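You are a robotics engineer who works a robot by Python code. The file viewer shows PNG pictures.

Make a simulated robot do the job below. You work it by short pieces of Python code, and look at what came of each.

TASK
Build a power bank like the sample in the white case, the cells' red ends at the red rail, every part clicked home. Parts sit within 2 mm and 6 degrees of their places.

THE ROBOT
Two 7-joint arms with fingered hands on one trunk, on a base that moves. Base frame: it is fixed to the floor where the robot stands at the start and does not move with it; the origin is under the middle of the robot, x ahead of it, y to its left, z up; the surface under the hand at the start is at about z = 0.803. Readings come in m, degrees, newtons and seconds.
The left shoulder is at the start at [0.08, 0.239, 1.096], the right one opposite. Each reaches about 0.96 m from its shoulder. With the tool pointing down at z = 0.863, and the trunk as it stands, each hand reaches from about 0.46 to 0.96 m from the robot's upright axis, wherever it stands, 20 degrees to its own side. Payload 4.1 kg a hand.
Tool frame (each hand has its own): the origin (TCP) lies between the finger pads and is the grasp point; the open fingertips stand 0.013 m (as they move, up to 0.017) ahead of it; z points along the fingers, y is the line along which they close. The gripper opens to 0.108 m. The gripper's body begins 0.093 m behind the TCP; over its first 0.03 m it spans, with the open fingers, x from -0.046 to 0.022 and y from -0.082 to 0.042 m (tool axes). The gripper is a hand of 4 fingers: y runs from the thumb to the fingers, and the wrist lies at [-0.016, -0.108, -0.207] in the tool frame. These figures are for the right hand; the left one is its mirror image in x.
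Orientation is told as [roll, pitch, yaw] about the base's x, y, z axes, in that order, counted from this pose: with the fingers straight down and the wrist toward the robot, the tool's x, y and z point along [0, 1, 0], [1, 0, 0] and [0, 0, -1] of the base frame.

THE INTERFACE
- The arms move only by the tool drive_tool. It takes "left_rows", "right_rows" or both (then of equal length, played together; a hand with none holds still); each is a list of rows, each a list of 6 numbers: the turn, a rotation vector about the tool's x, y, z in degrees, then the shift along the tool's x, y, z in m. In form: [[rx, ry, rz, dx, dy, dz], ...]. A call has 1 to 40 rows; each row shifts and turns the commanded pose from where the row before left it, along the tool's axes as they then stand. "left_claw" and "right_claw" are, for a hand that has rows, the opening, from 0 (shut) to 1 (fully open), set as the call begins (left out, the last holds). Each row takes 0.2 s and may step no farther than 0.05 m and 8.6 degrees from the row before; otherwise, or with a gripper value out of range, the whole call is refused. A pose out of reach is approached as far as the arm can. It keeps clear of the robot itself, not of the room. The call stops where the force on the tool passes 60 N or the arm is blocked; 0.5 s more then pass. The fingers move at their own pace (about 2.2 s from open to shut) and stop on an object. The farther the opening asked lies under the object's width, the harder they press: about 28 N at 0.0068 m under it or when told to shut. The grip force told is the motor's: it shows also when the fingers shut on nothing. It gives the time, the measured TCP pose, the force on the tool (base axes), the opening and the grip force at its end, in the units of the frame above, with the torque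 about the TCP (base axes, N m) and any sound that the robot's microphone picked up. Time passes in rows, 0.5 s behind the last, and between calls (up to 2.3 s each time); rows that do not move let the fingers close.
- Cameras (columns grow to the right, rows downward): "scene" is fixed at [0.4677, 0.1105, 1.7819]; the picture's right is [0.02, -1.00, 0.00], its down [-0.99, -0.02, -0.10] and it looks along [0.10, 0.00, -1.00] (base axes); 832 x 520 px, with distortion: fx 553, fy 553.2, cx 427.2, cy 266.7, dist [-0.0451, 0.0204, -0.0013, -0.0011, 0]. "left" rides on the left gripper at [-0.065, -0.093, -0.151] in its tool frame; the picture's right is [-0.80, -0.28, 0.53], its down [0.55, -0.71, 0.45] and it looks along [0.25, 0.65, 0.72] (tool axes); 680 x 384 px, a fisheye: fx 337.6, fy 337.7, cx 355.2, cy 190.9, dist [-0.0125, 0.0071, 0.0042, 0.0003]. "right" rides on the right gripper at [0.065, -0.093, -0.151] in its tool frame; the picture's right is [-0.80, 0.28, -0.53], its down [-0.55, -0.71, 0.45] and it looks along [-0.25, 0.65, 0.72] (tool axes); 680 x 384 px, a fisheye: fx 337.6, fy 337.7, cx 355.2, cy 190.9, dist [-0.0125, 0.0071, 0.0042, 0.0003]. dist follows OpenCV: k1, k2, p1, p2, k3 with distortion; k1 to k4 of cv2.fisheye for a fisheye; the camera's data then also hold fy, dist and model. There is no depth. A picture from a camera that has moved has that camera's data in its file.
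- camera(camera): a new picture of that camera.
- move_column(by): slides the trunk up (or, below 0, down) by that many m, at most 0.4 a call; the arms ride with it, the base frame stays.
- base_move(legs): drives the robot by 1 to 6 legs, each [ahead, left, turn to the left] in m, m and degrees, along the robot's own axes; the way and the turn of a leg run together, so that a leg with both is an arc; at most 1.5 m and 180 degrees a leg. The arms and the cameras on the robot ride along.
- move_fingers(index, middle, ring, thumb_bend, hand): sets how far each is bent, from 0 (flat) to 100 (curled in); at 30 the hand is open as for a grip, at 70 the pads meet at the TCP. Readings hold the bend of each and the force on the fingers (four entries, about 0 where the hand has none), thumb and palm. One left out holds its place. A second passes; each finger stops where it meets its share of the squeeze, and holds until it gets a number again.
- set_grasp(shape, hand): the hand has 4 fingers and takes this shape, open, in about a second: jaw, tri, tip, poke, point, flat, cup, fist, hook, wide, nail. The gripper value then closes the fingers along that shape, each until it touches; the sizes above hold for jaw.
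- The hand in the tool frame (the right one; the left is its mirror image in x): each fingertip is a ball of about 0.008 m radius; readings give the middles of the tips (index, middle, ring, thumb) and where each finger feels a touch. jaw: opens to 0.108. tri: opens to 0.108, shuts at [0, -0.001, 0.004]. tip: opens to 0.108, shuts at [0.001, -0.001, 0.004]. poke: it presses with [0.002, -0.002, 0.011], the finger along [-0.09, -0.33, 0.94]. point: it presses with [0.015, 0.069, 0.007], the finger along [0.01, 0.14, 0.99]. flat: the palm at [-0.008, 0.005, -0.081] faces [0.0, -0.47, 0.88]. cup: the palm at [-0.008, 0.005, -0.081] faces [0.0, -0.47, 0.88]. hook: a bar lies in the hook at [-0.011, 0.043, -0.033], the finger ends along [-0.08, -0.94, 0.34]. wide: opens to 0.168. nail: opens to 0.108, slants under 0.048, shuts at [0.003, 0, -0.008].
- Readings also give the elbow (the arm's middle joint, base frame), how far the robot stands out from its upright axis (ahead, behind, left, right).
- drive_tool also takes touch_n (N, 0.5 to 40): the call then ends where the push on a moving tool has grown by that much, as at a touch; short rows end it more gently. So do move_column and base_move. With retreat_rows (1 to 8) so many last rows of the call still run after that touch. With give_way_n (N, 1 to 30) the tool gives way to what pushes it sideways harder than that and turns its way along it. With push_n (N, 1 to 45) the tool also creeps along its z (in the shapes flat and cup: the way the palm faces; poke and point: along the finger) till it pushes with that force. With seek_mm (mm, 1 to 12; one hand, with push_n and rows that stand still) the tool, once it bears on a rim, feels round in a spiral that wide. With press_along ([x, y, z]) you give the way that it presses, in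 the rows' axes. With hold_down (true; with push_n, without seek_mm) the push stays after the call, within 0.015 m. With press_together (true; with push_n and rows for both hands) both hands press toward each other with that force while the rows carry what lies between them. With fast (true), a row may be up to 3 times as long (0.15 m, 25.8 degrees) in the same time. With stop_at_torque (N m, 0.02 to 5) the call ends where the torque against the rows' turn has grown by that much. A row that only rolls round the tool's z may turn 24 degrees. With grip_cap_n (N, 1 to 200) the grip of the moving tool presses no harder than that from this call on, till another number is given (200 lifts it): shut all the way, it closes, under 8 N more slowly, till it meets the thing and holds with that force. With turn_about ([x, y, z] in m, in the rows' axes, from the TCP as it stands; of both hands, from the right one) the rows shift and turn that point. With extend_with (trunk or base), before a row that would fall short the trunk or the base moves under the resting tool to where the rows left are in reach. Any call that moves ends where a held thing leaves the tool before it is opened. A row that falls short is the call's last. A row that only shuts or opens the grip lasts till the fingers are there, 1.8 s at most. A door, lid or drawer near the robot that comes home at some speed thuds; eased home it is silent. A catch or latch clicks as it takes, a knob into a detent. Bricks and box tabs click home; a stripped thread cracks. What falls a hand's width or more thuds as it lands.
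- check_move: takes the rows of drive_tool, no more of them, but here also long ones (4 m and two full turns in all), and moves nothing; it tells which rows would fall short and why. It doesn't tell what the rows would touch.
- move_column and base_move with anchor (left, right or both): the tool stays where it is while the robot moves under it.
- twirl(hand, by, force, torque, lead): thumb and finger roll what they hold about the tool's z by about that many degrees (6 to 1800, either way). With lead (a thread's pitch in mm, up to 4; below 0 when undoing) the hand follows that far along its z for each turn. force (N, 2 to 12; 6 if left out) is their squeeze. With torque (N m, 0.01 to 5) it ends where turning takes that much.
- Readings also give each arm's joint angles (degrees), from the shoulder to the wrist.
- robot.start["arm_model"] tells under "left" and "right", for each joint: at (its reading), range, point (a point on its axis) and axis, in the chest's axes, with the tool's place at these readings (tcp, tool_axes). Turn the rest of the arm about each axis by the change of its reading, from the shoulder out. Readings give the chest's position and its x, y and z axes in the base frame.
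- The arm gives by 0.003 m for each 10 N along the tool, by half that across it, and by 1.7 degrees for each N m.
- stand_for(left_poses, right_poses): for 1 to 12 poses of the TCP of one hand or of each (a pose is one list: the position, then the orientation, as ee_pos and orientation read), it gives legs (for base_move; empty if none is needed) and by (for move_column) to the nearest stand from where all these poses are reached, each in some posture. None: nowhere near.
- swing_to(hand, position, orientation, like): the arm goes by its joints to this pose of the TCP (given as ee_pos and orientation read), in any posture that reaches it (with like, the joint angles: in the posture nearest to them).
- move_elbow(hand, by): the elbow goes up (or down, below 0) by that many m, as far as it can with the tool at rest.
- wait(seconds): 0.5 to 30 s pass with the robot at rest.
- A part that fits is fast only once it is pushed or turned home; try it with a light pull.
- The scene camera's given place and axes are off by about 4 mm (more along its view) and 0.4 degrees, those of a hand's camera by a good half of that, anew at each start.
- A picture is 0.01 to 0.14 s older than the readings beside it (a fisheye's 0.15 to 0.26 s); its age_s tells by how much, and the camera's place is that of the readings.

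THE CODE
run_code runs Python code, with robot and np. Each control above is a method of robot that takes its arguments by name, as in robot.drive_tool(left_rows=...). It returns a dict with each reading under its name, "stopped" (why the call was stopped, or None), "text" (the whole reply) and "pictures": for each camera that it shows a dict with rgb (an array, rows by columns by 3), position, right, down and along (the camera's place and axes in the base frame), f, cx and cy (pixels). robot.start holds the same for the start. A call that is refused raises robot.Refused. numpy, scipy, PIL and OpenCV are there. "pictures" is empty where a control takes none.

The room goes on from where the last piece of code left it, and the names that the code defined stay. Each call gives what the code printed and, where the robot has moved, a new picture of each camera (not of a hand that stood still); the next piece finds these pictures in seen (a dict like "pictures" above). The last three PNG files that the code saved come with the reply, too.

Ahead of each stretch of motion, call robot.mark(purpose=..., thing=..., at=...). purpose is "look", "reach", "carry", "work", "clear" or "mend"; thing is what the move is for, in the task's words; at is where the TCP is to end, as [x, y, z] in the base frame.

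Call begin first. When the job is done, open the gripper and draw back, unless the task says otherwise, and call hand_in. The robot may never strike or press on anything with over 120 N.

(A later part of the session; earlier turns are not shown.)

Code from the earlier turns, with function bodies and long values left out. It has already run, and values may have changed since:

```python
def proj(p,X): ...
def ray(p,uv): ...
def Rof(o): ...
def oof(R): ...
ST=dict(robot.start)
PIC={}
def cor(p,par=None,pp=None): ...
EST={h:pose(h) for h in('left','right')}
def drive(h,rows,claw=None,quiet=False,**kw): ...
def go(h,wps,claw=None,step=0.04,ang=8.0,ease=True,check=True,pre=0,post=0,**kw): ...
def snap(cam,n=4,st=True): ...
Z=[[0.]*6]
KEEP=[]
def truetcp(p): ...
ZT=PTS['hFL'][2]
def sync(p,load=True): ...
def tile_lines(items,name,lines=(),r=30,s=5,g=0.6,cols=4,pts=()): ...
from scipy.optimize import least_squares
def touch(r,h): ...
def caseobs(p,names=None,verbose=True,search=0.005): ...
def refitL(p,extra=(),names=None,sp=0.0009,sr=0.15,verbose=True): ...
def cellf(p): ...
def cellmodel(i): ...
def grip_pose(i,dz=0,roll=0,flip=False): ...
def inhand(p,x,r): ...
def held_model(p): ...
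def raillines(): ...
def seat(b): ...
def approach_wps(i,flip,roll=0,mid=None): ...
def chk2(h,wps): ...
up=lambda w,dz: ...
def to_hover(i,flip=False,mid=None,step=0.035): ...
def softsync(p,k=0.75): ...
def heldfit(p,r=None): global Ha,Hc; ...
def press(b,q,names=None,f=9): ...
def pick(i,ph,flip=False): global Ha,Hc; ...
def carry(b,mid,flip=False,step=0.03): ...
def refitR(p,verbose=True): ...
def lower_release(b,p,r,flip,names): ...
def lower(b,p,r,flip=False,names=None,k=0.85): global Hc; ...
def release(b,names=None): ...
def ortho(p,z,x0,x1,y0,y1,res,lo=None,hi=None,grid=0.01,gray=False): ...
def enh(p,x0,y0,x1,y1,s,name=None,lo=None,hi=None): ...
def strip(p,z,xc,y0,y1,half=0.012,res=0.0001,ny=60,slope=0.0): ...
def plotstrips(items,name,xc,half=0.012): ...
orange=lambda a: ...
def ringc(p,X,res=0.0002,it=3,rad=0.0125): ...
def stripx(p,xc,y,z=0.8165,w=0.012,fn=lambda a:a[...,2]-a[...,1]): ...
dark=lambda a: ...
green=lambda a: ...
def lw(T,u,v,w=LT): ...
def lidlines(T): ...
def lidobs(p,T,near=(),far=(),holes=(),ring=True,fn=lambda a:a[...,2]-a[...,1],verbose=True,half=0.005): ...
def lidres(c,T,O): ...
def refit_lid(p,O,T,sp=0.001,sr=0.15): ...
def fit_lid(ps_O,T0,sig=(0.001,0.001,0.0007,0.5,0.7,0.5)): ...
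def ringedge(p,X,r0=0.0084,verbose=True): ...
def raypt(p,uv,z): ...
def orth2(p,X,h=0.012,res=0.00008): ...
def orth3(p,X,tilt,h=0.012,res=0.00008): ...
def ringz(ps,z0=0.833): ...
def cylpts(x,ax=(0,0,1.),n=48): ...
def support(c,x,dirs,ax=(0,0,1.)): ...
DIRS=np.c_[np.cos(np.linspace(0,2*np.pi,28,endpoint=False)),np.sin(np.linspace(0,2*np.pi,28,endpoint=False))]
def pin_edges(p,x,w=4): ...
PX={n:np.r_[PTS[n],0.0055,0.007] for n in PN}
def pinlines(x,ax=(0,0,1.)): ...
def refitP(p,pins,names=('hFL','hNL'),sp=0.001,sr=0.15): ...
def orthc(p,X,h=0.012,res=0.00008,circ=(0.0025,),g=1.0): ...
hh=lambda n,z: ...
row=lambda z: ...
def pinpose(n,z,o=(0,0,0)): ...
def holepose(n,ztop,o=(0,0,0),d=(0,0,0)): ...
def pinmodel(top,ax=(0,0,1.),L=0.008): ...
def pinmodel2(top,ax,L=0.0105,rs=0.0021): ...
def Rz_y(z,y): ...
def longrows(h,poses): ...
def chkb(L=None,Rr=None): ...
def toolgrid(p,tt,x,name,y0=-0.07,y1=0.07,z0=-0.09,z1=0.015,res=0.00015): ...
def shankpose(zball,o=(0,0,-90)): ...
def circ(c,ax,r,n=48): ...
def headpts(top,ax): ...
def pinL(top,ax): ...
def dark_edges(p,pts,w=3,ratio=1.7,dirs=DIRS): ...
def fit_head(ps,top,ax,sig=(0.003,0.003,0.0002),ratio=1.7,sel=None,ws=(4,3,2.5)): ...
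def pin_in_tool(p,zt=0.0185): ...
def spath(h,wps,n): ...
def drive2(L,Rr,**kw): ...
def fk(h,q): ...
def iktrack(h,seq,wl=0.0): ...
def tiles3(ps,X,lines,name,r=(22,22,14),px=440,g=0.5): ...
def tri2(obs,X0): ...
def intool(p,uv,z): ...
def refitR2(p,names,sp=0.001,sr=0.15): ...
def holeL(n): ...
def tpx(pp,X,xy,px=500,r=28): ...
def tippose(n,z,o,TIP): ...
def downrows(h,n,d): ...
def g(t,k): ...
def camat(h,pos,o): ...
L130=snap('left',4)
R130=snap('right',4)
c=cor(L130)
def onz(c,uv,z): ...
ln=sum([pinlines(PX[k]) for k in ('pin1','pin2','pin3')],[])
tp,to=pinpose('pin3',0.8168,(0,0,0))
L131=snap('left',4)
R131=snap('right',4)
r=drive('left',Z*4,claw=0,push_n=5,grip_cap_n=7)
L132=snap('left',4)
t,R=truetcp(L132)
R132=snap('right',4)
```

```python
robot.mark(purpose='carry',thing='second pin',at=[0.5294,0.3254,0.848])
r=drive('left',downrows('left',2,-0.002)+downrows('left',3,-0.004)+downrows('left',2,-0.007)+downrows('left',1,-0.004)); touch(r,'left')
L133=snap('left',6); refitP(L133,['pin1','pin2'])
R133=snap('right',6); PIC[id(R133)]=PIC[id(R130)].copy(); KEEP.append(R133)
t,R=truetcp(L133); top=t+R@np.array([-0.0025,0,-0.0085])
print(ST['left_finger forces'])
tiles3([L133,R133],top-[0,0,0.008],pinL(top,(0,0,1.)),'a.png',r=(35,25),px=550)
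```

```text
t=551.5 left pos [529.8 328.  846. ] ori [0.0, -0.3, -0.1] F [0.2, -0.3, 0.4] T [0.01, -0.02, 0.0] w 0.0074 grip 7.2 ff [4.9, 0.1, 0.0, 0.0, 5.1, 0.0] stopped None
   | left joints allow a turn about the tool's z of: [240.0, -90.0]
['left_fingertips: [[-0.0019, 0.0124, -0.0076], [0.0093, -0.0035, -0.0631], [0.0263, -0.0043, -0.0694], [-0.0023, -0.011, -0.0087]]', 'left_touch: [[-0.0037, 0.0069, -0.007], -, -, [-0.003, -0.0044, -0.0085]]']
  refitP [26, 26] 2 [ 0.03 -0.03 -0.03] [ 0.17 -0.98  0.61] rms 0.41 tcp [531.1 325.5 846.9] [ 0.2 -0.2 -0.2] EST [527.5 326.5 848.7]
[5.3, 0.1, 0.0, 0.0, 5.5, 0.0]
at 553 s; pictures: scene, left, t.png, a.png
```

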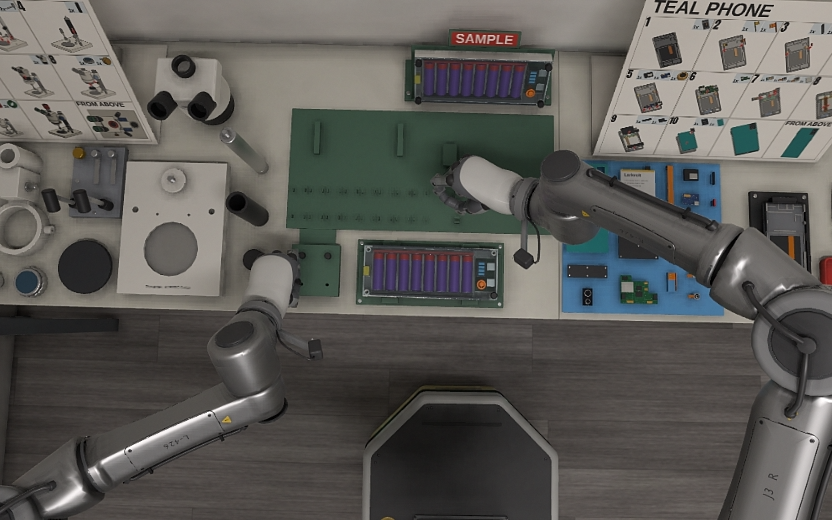

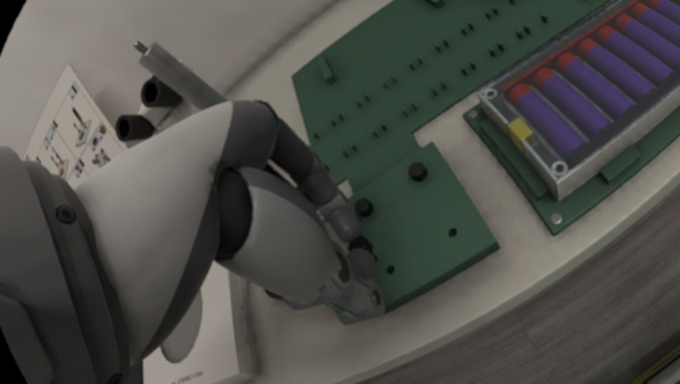

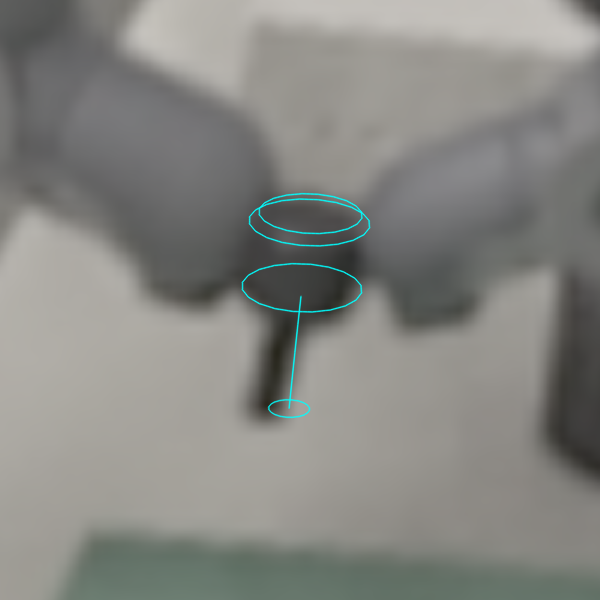

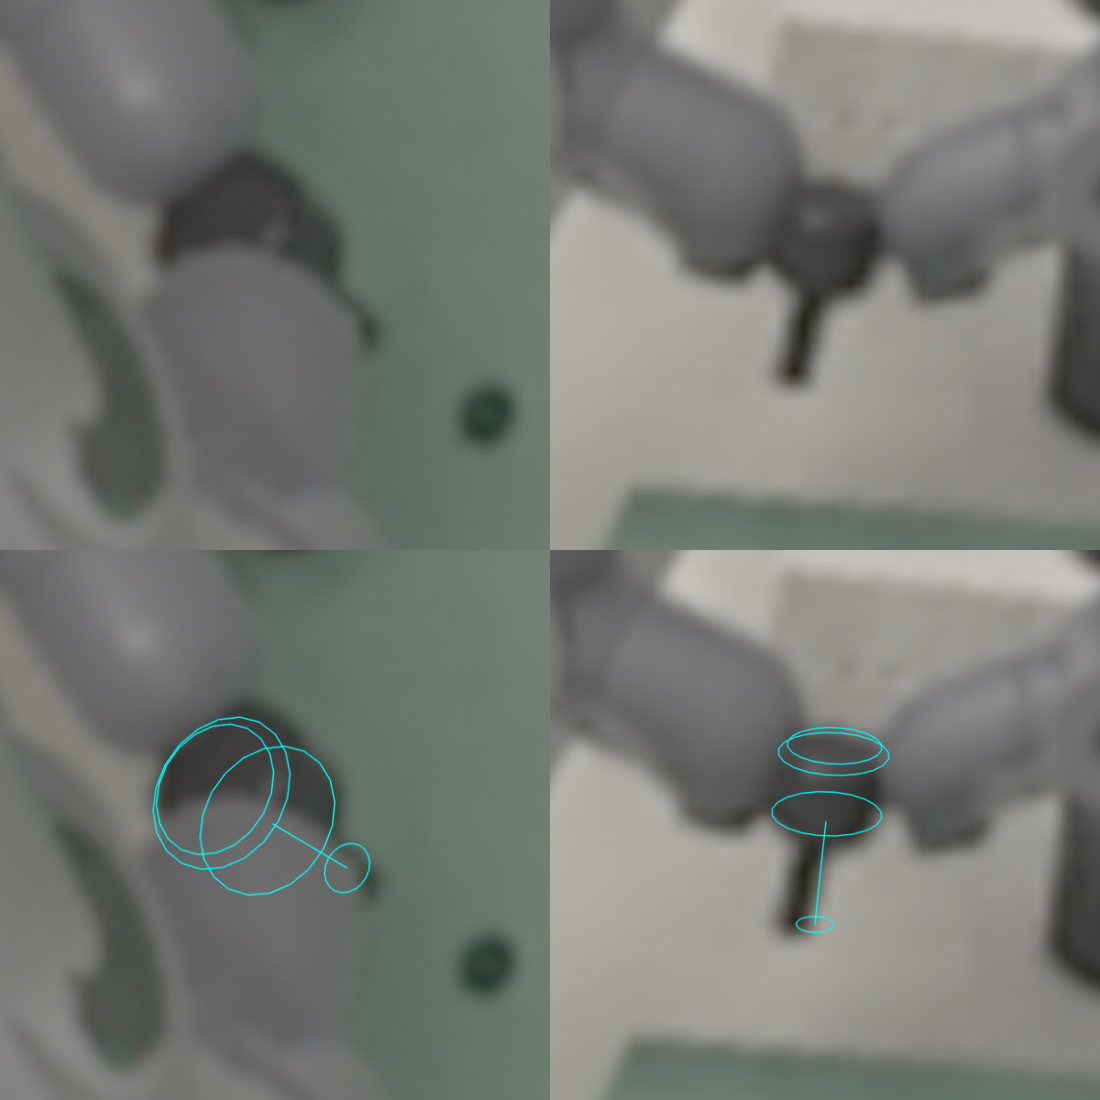

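```python
def refitO(p,pins,names,sp=0.001,sr=0.15):
    PIC[id(p)]=np.zeros(6) if id(p) not in PIC else PIC[id(p)]; KEEP.append(p); d=PIC[id(p)].copy()
    oo=caseobs(p,list(names),verbose=False,search=0.004)
    for ww in (3,2):
        E=[(PX[n],pin_edges(p,PX[n],ww)) for n in pins]; E=[e for e in E if len(e[1])>=5]
        def fun(d):
            cc=cor(p,None,d); res=[]
            for x,e in E:
                _,D=support(cc,x,DIRS); res+=[(D[k]-v)/1.0 for k,v in e]
            for o in oo: res+=list((proj(cc,o[1])-o[2])/(0.5*o[3]))
            return np.r_[res,d[:3]/np.radians(sr),d[3:]/sp]
        s=least_squares(fun,d,x_scale=1e-3,loss='soft_l1'); d=s.x; PIC[id(p)]=d
    print('refitO',[len(e) for x,e in E],len(oo),np.degrees(d[:3]).round(2),(d[3:]*1000).round(2),np.sqrt(np.mean(s.fun[:-6]**2)).round(2),s.fun[-10:-6].round(2))
Xc=top-[0,0,0.008]
tipL=tpx(L133,Xc,(364,338),550,35); tipR=tpx(R133,Xc,(243,378),550,25)
hc=top-[0,0,0.004]
hL=proj(cor(L133),hc)+[0.76,-1.6]; hR=proj(cor(R133),hc)+[-0.3,0.6]
refitO(R133,['pin1','pin2'],['hFL','hNL'])
tip=tri2([(L133,tipL),(R133,tipR)],top-[0,0,0.018]); hd=tri2([(L133,hL),(R133,hR)],hc)
ax=(hd-tip); print(np.linalg.norm(ax)); ax/=np.linalg.norm(ax); print(ax,np.degrees(ax[:2]))
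print('tip in tool',(R.T@(tip-t)*1000).round(1))
tiles3([L133,R133],Xc,pinL(hd+0.004*ax,ax),'a.png',r=(28,18),px=550)
```

```text
refitO [14, 28] 2 [ 0.14 -0.05  0.02] [-0.48 -0.37  1.67] 0.27 [-0.02 -0.28 -0.46  0.57]
tri [528.8 322.3 837.3] [-0.05 -0.04 -0.09  0.06]
tri [531.2 322.  851.8] [ 0.19  0.15  0.39 -0.26]
0.014736305383711104
[ 0.1631 -0.0221  0.9864] [ 9.3473 -1.265 ]
tip in tool [-3.2 -2.3  9.6]
at 553 s; pictures: t.png, a.png
```

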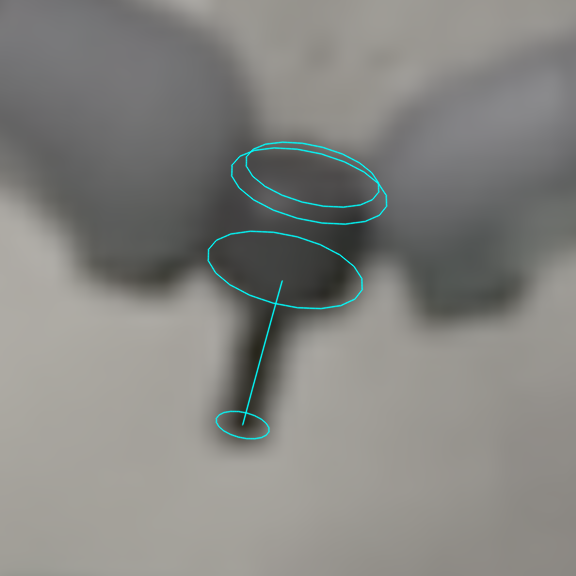

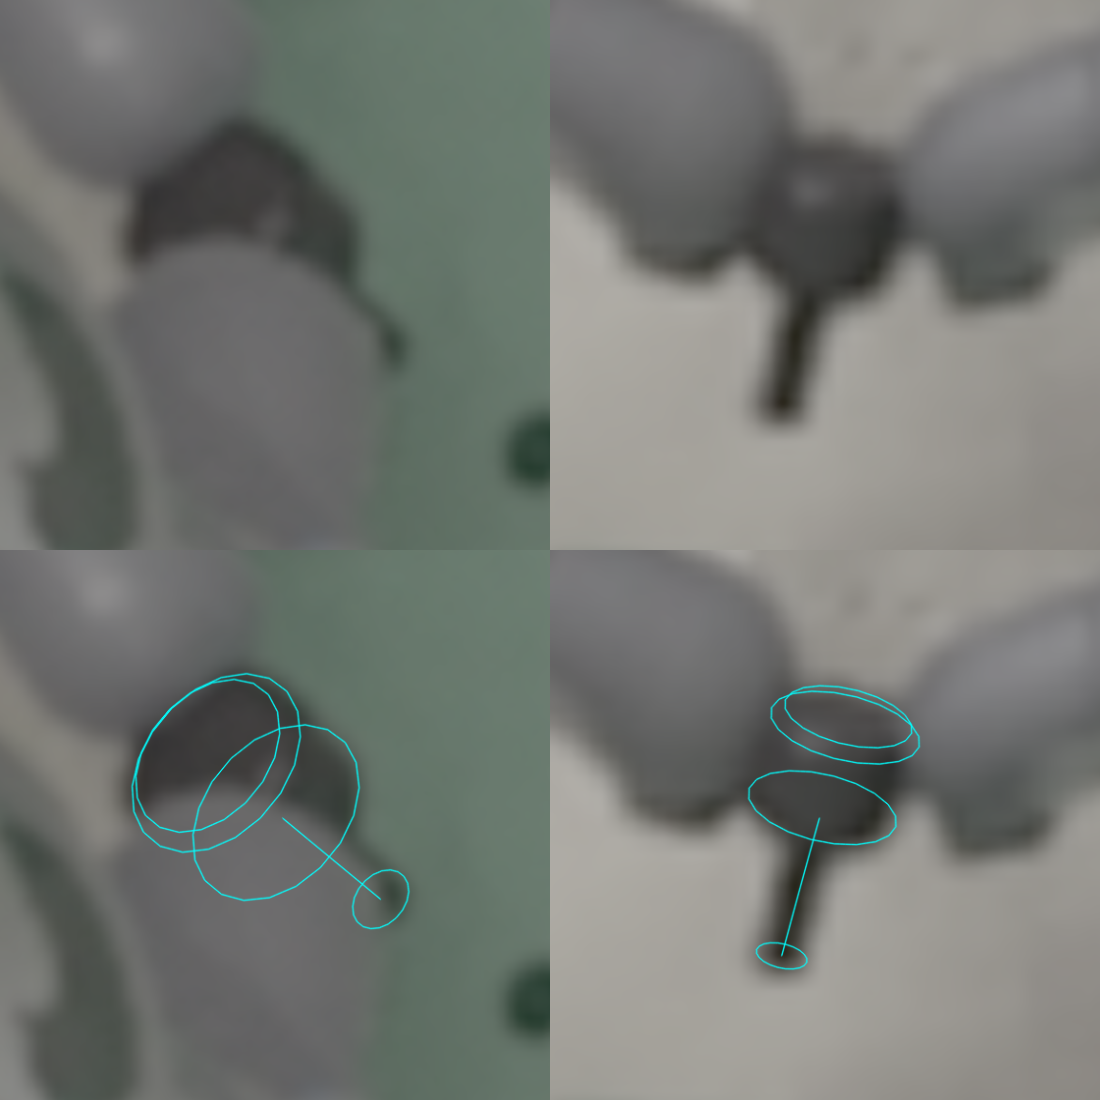

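```python
TIP=R.T@(tip-t); AXT=R.T@ax
sync(L133,load=False)
o=(-0.8,-8.0,0)
tp,to=tippose('hNL',0.8368,o,TIP); print(tp)
robot.mark(purpose='carry',thing='second pin',at=[round(float(v),4) for v in tippose('hNL',0.823,o,TIP)[0]])
p0=EST['left'][0]
rows,sq=spath('left',[(np.r_[(p0[:2]+tp[:2])/2,0.853],Rof((-0.4,-4.5,0)),0.45),(tp+[0.0005,0.006,0.004],Rof(o),0.85),(tp,Rof(o),1.0)],14)
print(np.round([np.linalg.norm(w[3:]) for w in rows],3))
r=drive('left',rows); touch(r,'left')
L134=snap('left',6); refitL(L134)
R134=snap('right',6); PIC[id(R134)]=PIC[id(R133)].copy(); KEEP.append(R134)
t,R=truetcp(L134); tip=t+R@TIP; ax=R@AXT; print('tip-hole',((tip-hh('hNL',0.8323))*1000).round(1),np.degrees(ax[:2]).round(1))
Xc=hh('hNL',0.838)
tiles3([L134,R134],Xc,pinL(tip+0.0185*ax,ax)+holeL('hNL'),'a.png',r=(30,25),px=550)
```

```text
[0.5172 0.2106 0.8466]
[0.004 0.009 0.011 0.011 0.011 0.011 0.011 0.012 0.012 0.011 0.008 0.005 0.003 0.001]
t=555.8 left pos [515.  210.9 846.4] ori [-1.1, -8.1, 0.3] F [0.4, -0.7, -0.5] T [0.01, 0.01, -0.01] w 0.008 grip 7.1 ff [5.0, 0.0, 0.0, 0.1, 5.1, 0.0] stopped None
   | left joints allow a turn about the tool's z of: [270.0, -10.0]
['left_fingertips: [[-0.0029, 0.0115, -0.0078], [0.0088, -0.0026, -0.064], [0.0274, -0.0048, -0.0707], [-0.0023, -0.011, -0.0087]]', 'left_touch: [[-0.0038, 0.0067, -0.0077], -, -, [-0.003, -0.0037, -0.0074]]']
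  refitL 2 [-0.12 -0.01  0.09] [-0.06  0.13  0.25] rms 0.32 tcp [516.2 209.8 847.3] EST [517.2 210.6 846.6]
tip-hole [-0.9 -0.8  5.2] [1.6 0.1]
at 557 s; pictures: scene, left, t.png, a.png
```

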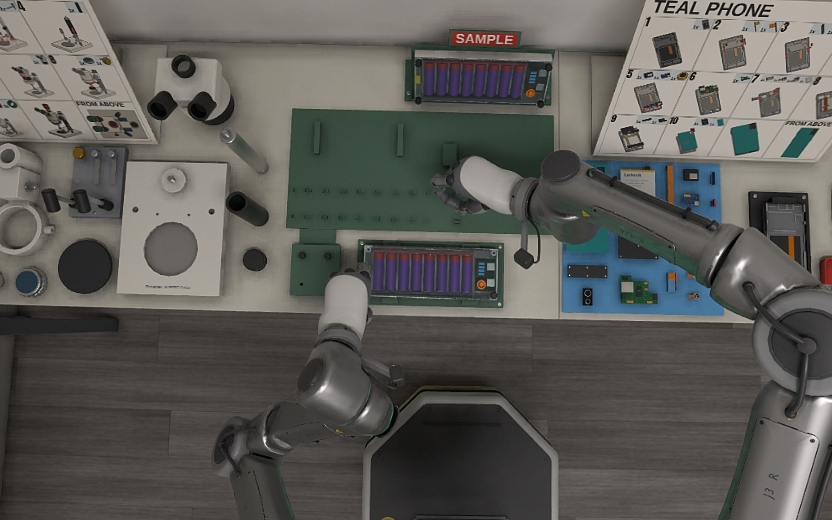

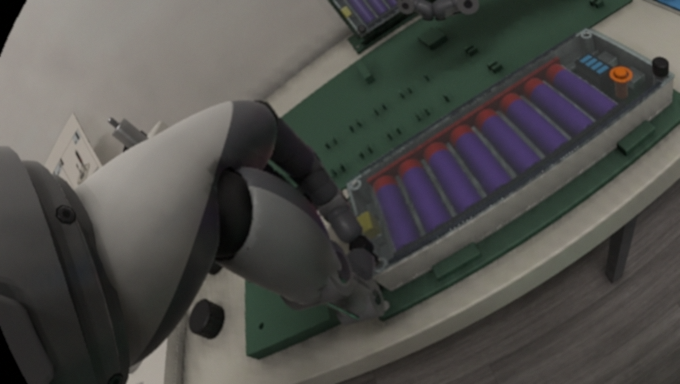

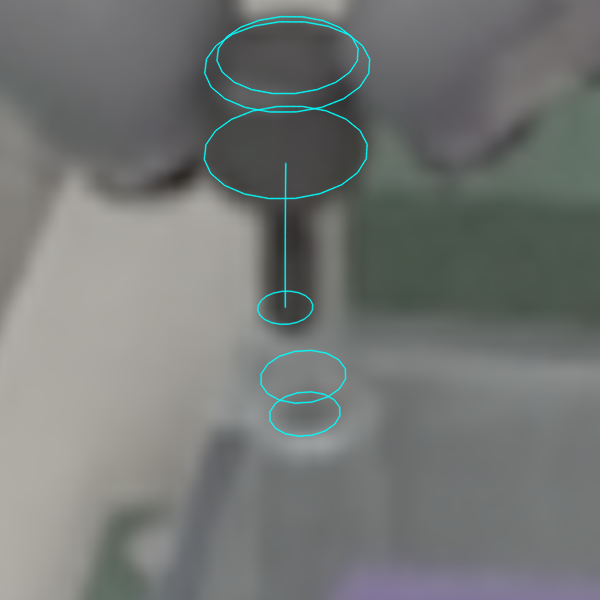

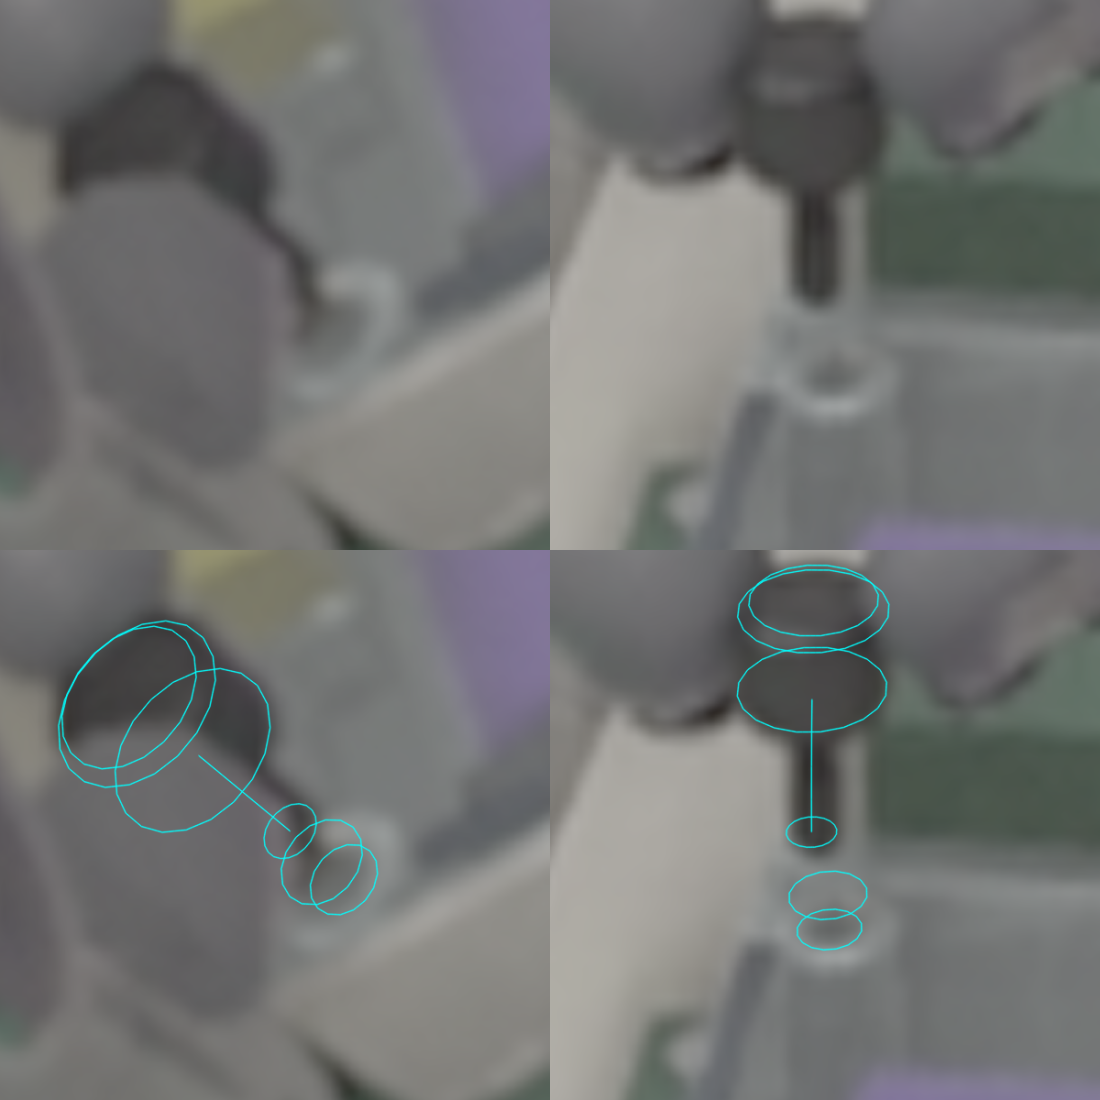

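```python
tipm=tri2([(L134,proj(cor(L134),tip)),(R134,tpx(R134,Xc,(266,291),550,25))],tip)
hm=tri2([(L134,tpx(L134,Xc,(343,331),550,30)),(R134,tpx(R134,Xc,(279,377),550,25))],hh('hNL',ZT))
print((hh('hNL',ZT)*1000).round(1),'tip-hole',((tipm-hm)*1000).round(1))
print(ST['left_joint angles'],ST['left_elbow'])
tile_lines([(L134,Xc)],'a.png',lines=(),r=22,s=20,g=0.7,cols=1)
```

```text
tri [515.7 206.6 837.1] [ 0.01  0.01  0.01 -0.01]
tri [516.2 207.3 829.5] [-0.08 -0.04 -0.07  0.09]
[516.2 207.2 829.5] tip-hole [-0.5 -0.7  7.6]
[20.0, 30.5, -26.6, 144.1, 10.4, -107.8, 46.5] [0.2307, 0.4113, 0.7886]
at 557 s; pictures: a.png
```

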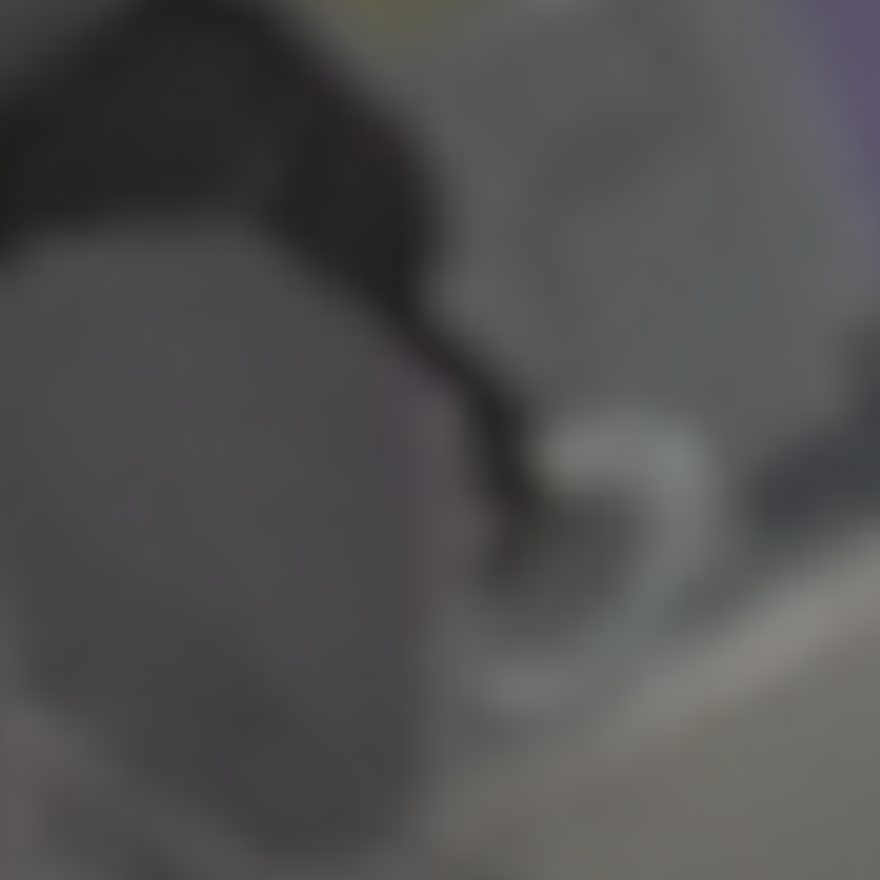

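```python
TIP=R.T@(tipm-t)
sync(L134,load=False)
tp,to=tippose('hNL',0.8335,oof(R),TIP); print(((tp-EST['left'][0])*1000).round(1))
r=go('left',[(tp,to)],step=0.002,touch_n=2.5)
L135=snap('left',6); refitL(L135)
R135=snap('right',6); PIC[id(R135)]=PIC[id(R133)].copy(); KEEP.append(R135)
t,R=truetcp(L135); tip=t+R@TIP; ax=R@AXT; print('tip-hole',((tip-hh('hNL',0.8323))*1000).round(1),np.degrees(ax[:2]).round(1))
Xc=hh('hNL',0.836)
tiles3([L135,R135],Xc,pinL(tip+0.0185*ax,ax)+holeL('hNL'),'a.png',r=(25,22),px=550)
```

```text
[ 0.6  0.6 -3.6]
t=558.1 left pos [516.  211.9 843.8] ori [-1.1, -8.1, 0.3] F [-0.1, -0.6, 0.1] T [0.02, 0.05, 0.03] w 0.008 grip 6.8 ff [4.8, 0.0, 0.1, 0.1, 5.2, 0.0] stopped None
   | left joints allow a turn about the tool's z of: [270.0, -10.0]
  refitL 2 [-0.07  0.02  0.08] [-0.06 -0.12 -0.53] rms 0.29 tcp [517.1 210.3 843.9] EST [516.8 210.5 843.7]
tip-hole [ 0.3 -0.2  1.4] [1.6 0. ]
at 559 s; pictures: scene, left, t.png, a.png
```

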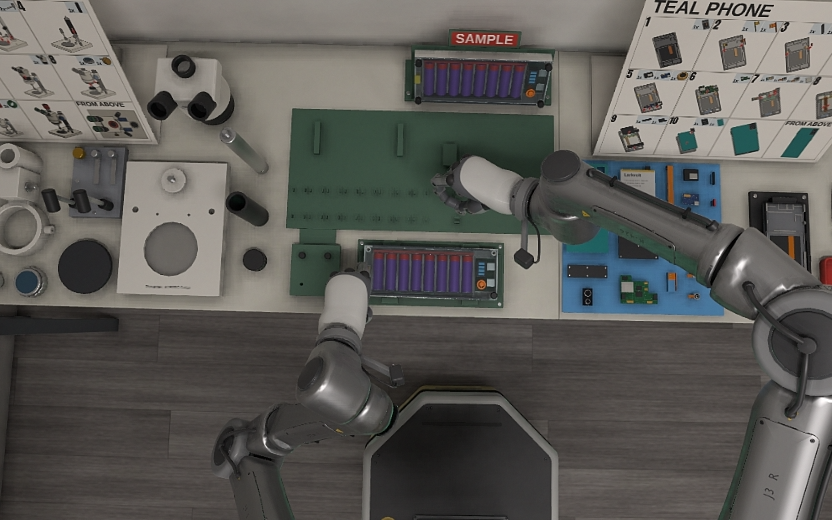

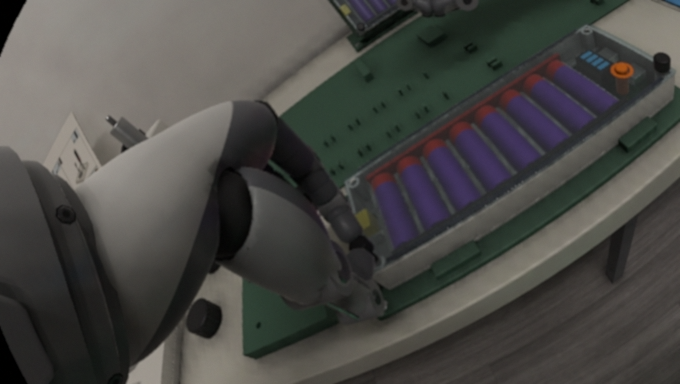

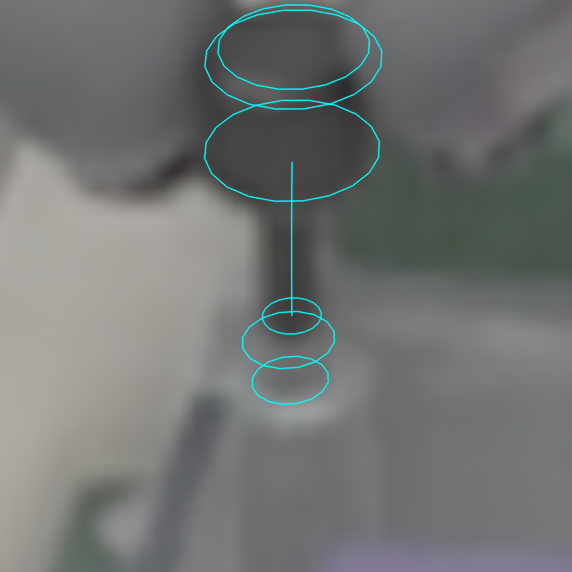

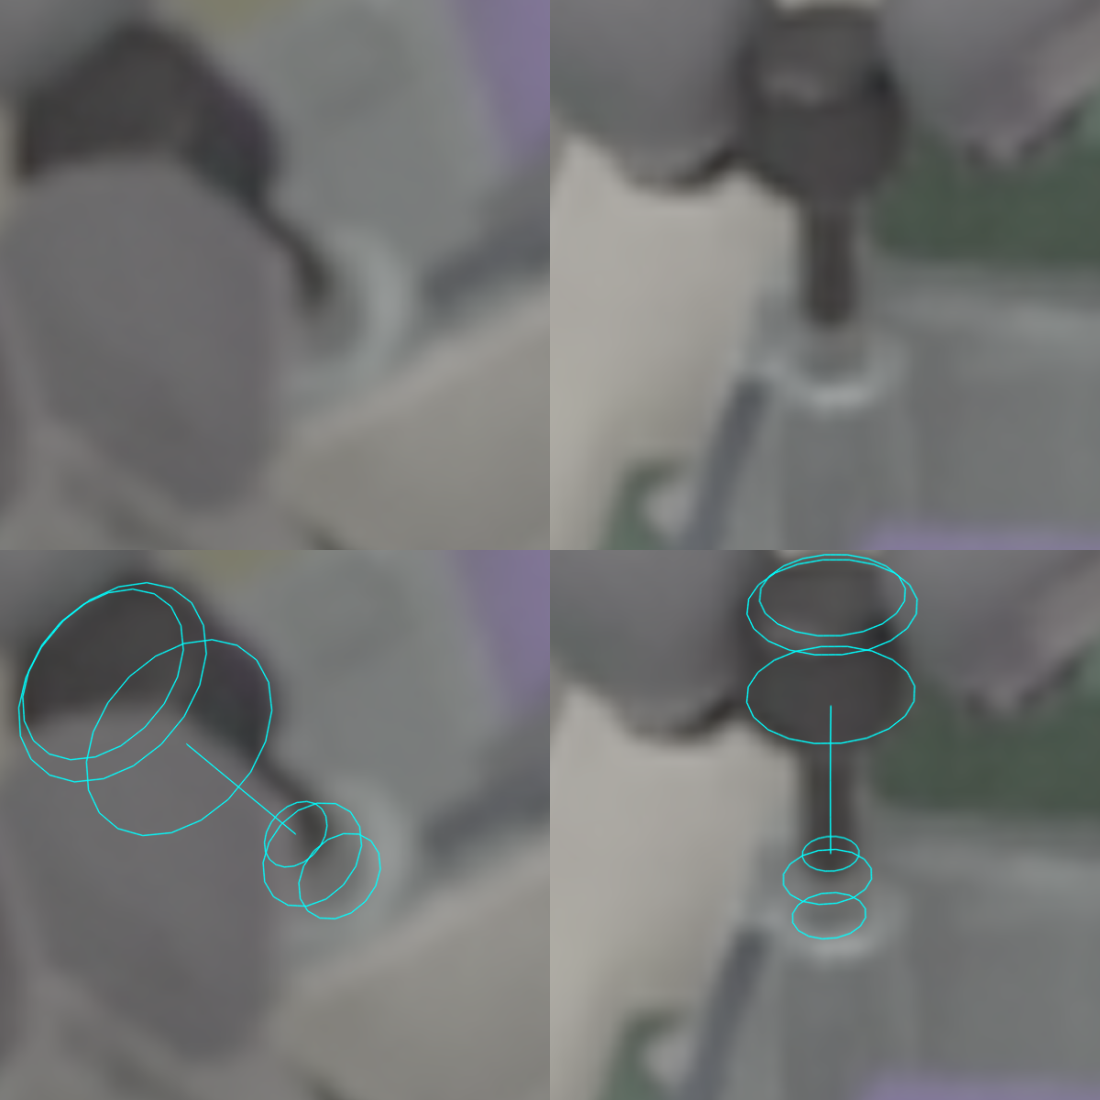

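```python
robot.mark(purpose='carry',thing='second pin',at=[0.517,0.2105,0.832])
r=drive('left',downrows('left',10,0.0012),touch_n=4.5); touch(r,'left')
L136=snap('left',6); refitL(L136)
R136=snap('right',6); PIC[id(R136)]=PIC[id(R133)].copy(); KEEP.append(R136)
t,R=truetcp(L136); tip=t+R@TIP; ax=R@AXT; print('tip-hole',((tip-hh('hNL',0.8323))*1000).round(1),np.degrees(ax[:2]).round(1))
tiles3([L136,R136],Xc,pinL(tip+0.0185*ax,ax)+holeL('hNL'),'a.png',r=(25,22),px=550)
```

```text
t=561.4 left pos [516.1 212.1 836.4] ori [-1.1, -8.1, 0.3] F [0.9, 1.3, 0.1] T [0.02, 0.03, -0.01] w 0.009 grip 7.3 ff [5.7, 0.0, 0.0, 0.0, 5.5, 0.0] stopped stopped in row 9 (left hand): the force on the tool changed by as much as was asked; the commanded pose now lies on the row's line, as far along as the tool got
   | left joints allow a turn about the tool's z of: [270.0, -10.0]
   | stopped in row 9 (left hand): the force on the tool changed by as much as was asked; the commanded pose now lies on the row's line, as far along as the tool got
['left_fingertips: [[-0.0029, 0.0115, -0.0078], [0.0088, -0.0026, -0.064], [0.0274, -0.0048, -0.0707], [-0.0019, -0.0096, -0.0093]]', 'left_touch: [[-0.003, 0.0073, -0.008], -, -, [-0.0029, -0.0044, -0.0079]]']
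  refitL 2 [-0.08  0.    0.05] [-0.01 -0.25 -0.06] rms 0.21 tcp [517.2 210.5 837.1] EST [516.1 212.1 836.4]
tip-hole [ 0.4  0.  -5.4] [1.6 0.1]
at 562 s; pictures: scene, left, t.png, a.png
```

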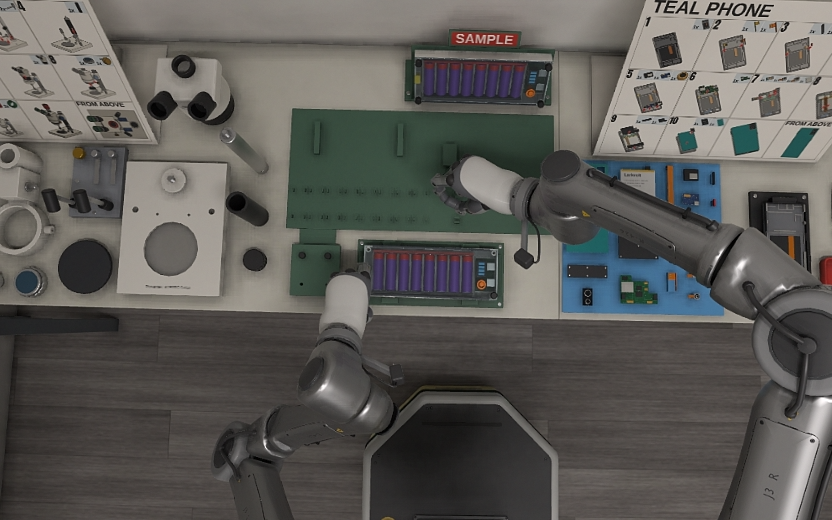

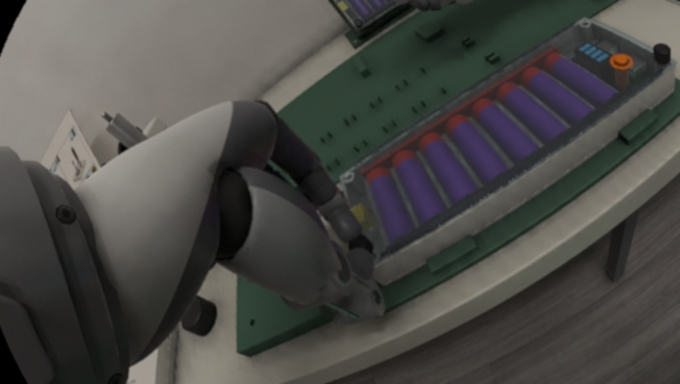

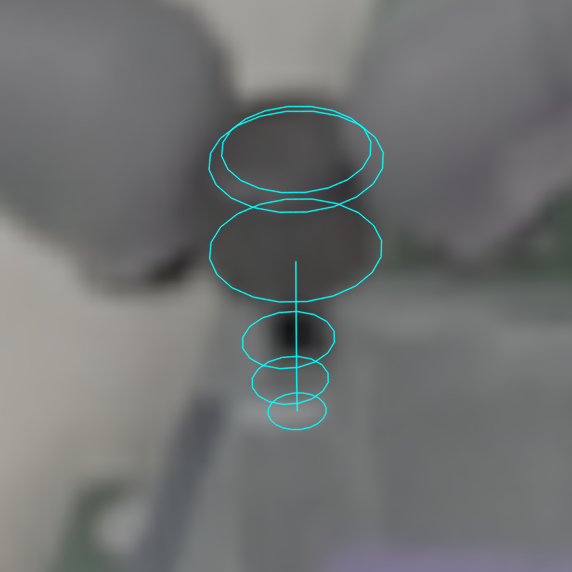

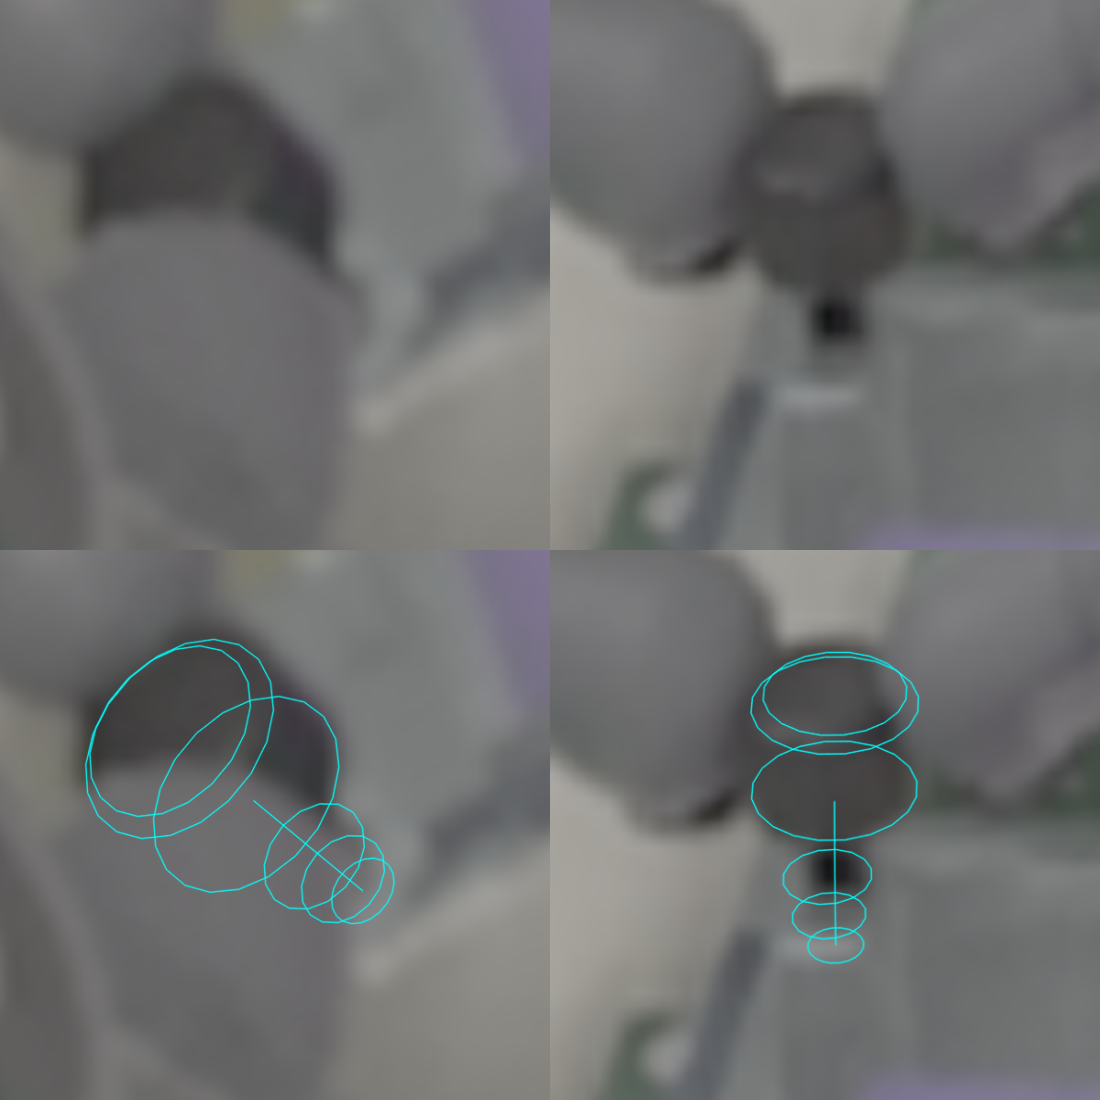

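```python
R_=EST['left'][1]
rows=[[0,0,0,*map(float,R_.T@np.array([0.0001,0.0002,-0.001]))]]*2+downrows('left',6,0.001)
r=drive('left',rows,touch_n=7); touch(r,'left')
L137=snap('left',6); refitL(L137)
R137=snap('right',6); PIC[id(R137)]=PIC[id(R133)].copy(); KEEP.append(R137)
t,R=truetcp(L137); tip=t+R@TIP; ax=R@AXT; print('tip-hole',((tip-hh('hNL',0.8323))*1000).round(1),np.degrees(ax[:2]).round(1))
tiles3([L137,R137],Xc,pinL(hh('hNL',0.8403),(0,0,1.)),'a.png',r=(25,22),px=550)
```

```text
t=564.8 left pos [516.6 212.2 833.2] ori [-1.2, -8.1, 0.3] F [-1.2, 1.0, 2.6] T [0.0, 0.04, 0.02] w 0.0093 grip 7.2 ff [5.5, 0.0, 0.0, 0.0, 7.7, 0.0] stopped stopped in row 8 (left hand): the force on the tool changed by as much as was asked; the commanded pose now lies on the row's line, as far along as the tool got
   | left joints allow a turn about the tool's z of: [270.0, -10.0]
   | stopped in row 8 (left hand): the force on the tool changed by as much as was asked; the commanded pose now lies on the row's line, as far along as the tool got
['left_fingertips: [[-0.0029, 0.0115, -0.0078], [0.0088, -0.0026, -0.064], [0.0274, -0.0048, -0.0707], [-0.0023, -0.0098, -0.0095]]', 'left_touch: [[-0.0029, 0.0078, -0.0075], -, -, [-0.0035, -0.005, -0.0062]]']
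  refitL 2 [-0.01  0.05  0.09] [-0.23  0.14 -1.49] rms 0.36 tcp [517.5 211.1 832.4] EST [516.6 212.2 833.2]
tip-hole [  0.6   0.6 -10.1] [1.7 0.1]
at 566 s; pictures: scene, left, t.png, a.png
```

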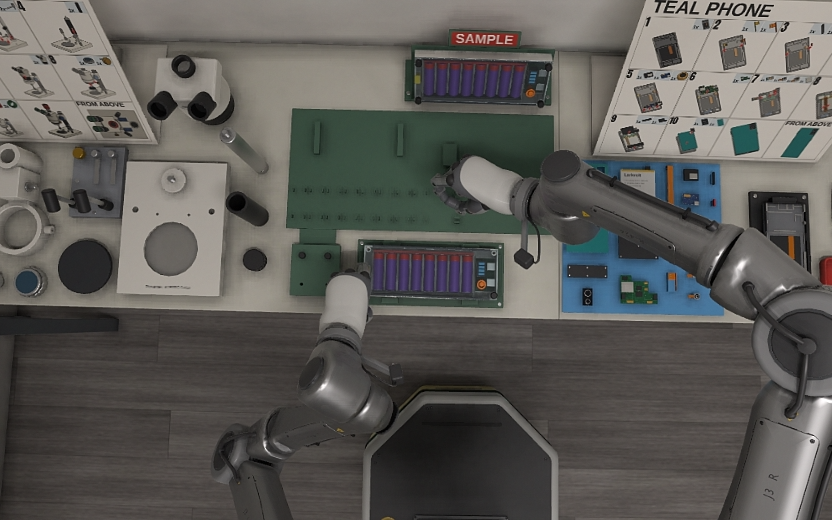

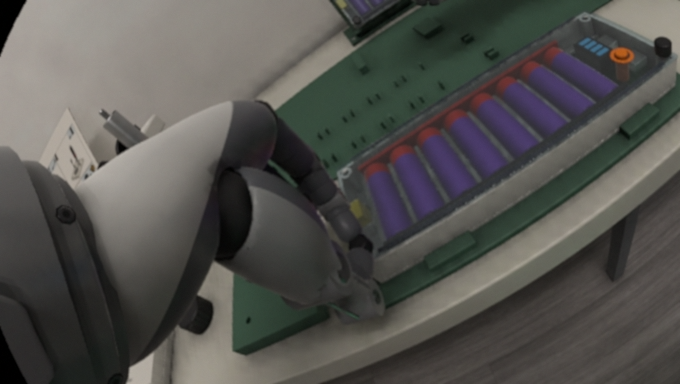

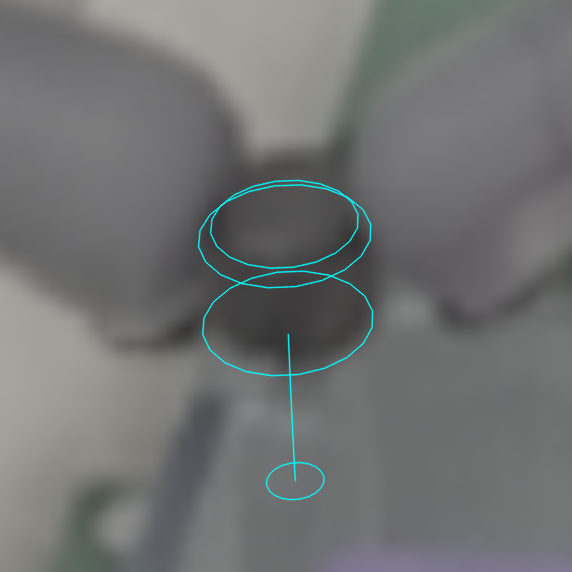

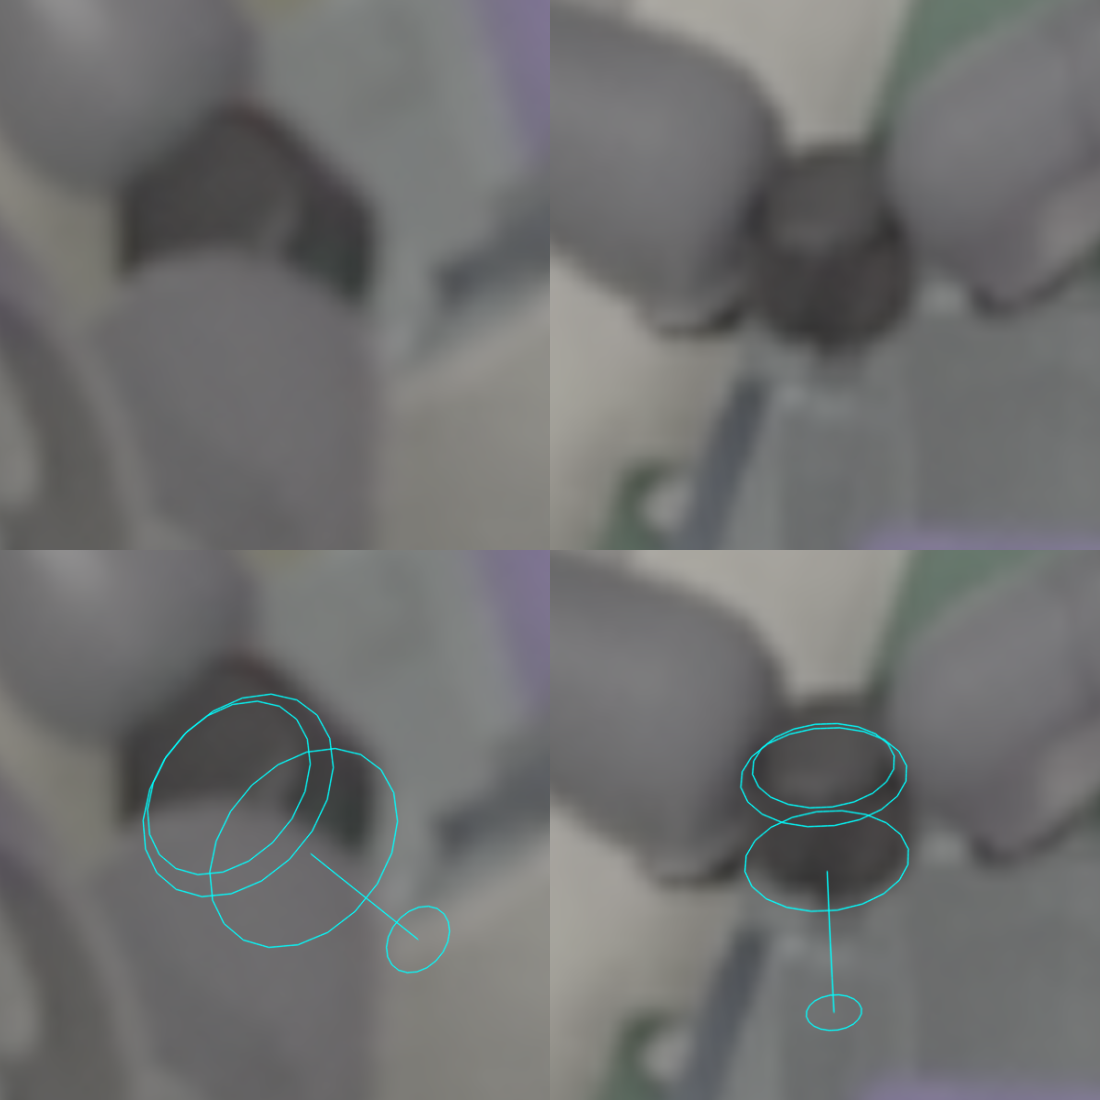

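```python
sync(L137,load=False)
o=(0,-2.5,0)
PP=np.array([-0.0028,0,0.0])
tp=hh('hNL',0.8465)-Rof(o)@PP
robot.mark(purpose='work',thing='second pin',at=[round(float(v),4) for v in hh('hNL',0.8403)-Rof(o)@PP])
p0,R0=EST['left']
r=go('left',[(p0+[0,0,0.006],oof(R0)),(tp,o)],claw=0.15,pre=2,step=0.005)
L138=snap('left',6); refitL(L138)
R138=snap('right',6); PIC[id(R138)]=PIC[id(R133)].copy(); KEEP.append(R138)
t,R=truetcp(L138); print('pp-hole',((t+R@PP-hh('hNL',0.842))*1000).round(1))
tiles3([L138,R138],hh('hNL',0.84),pinL(hh('hNL',0.842),(0,0,1.)),'a.png',r=(30,28),px=550)
```

```text
t=568.3 left pos [513.7 211.  844.4] ori [-0.1, -2.6, 0.0] F [0.4, 0.2, -0.2] T [0.0, 0.01, 0.02] w 0.0167 grip 0.1 ff [0.1, 0.1, 0.1, 0.0, 0.0, 0.0] stopped None
   | left joints allow a turn about the tool's z of: [260.0, -10.0]
  refitL 1 [-0.07 -0.03  0.09] [0.8  0.23 0.63] rms 0.24 tcp [515.9 209.8 845.5] EST [516.2 210.  846.5]
pp-hole [-0.3 -0.2  3.5]
at 569 s; pictures: scene, left, t.png, a.png
```

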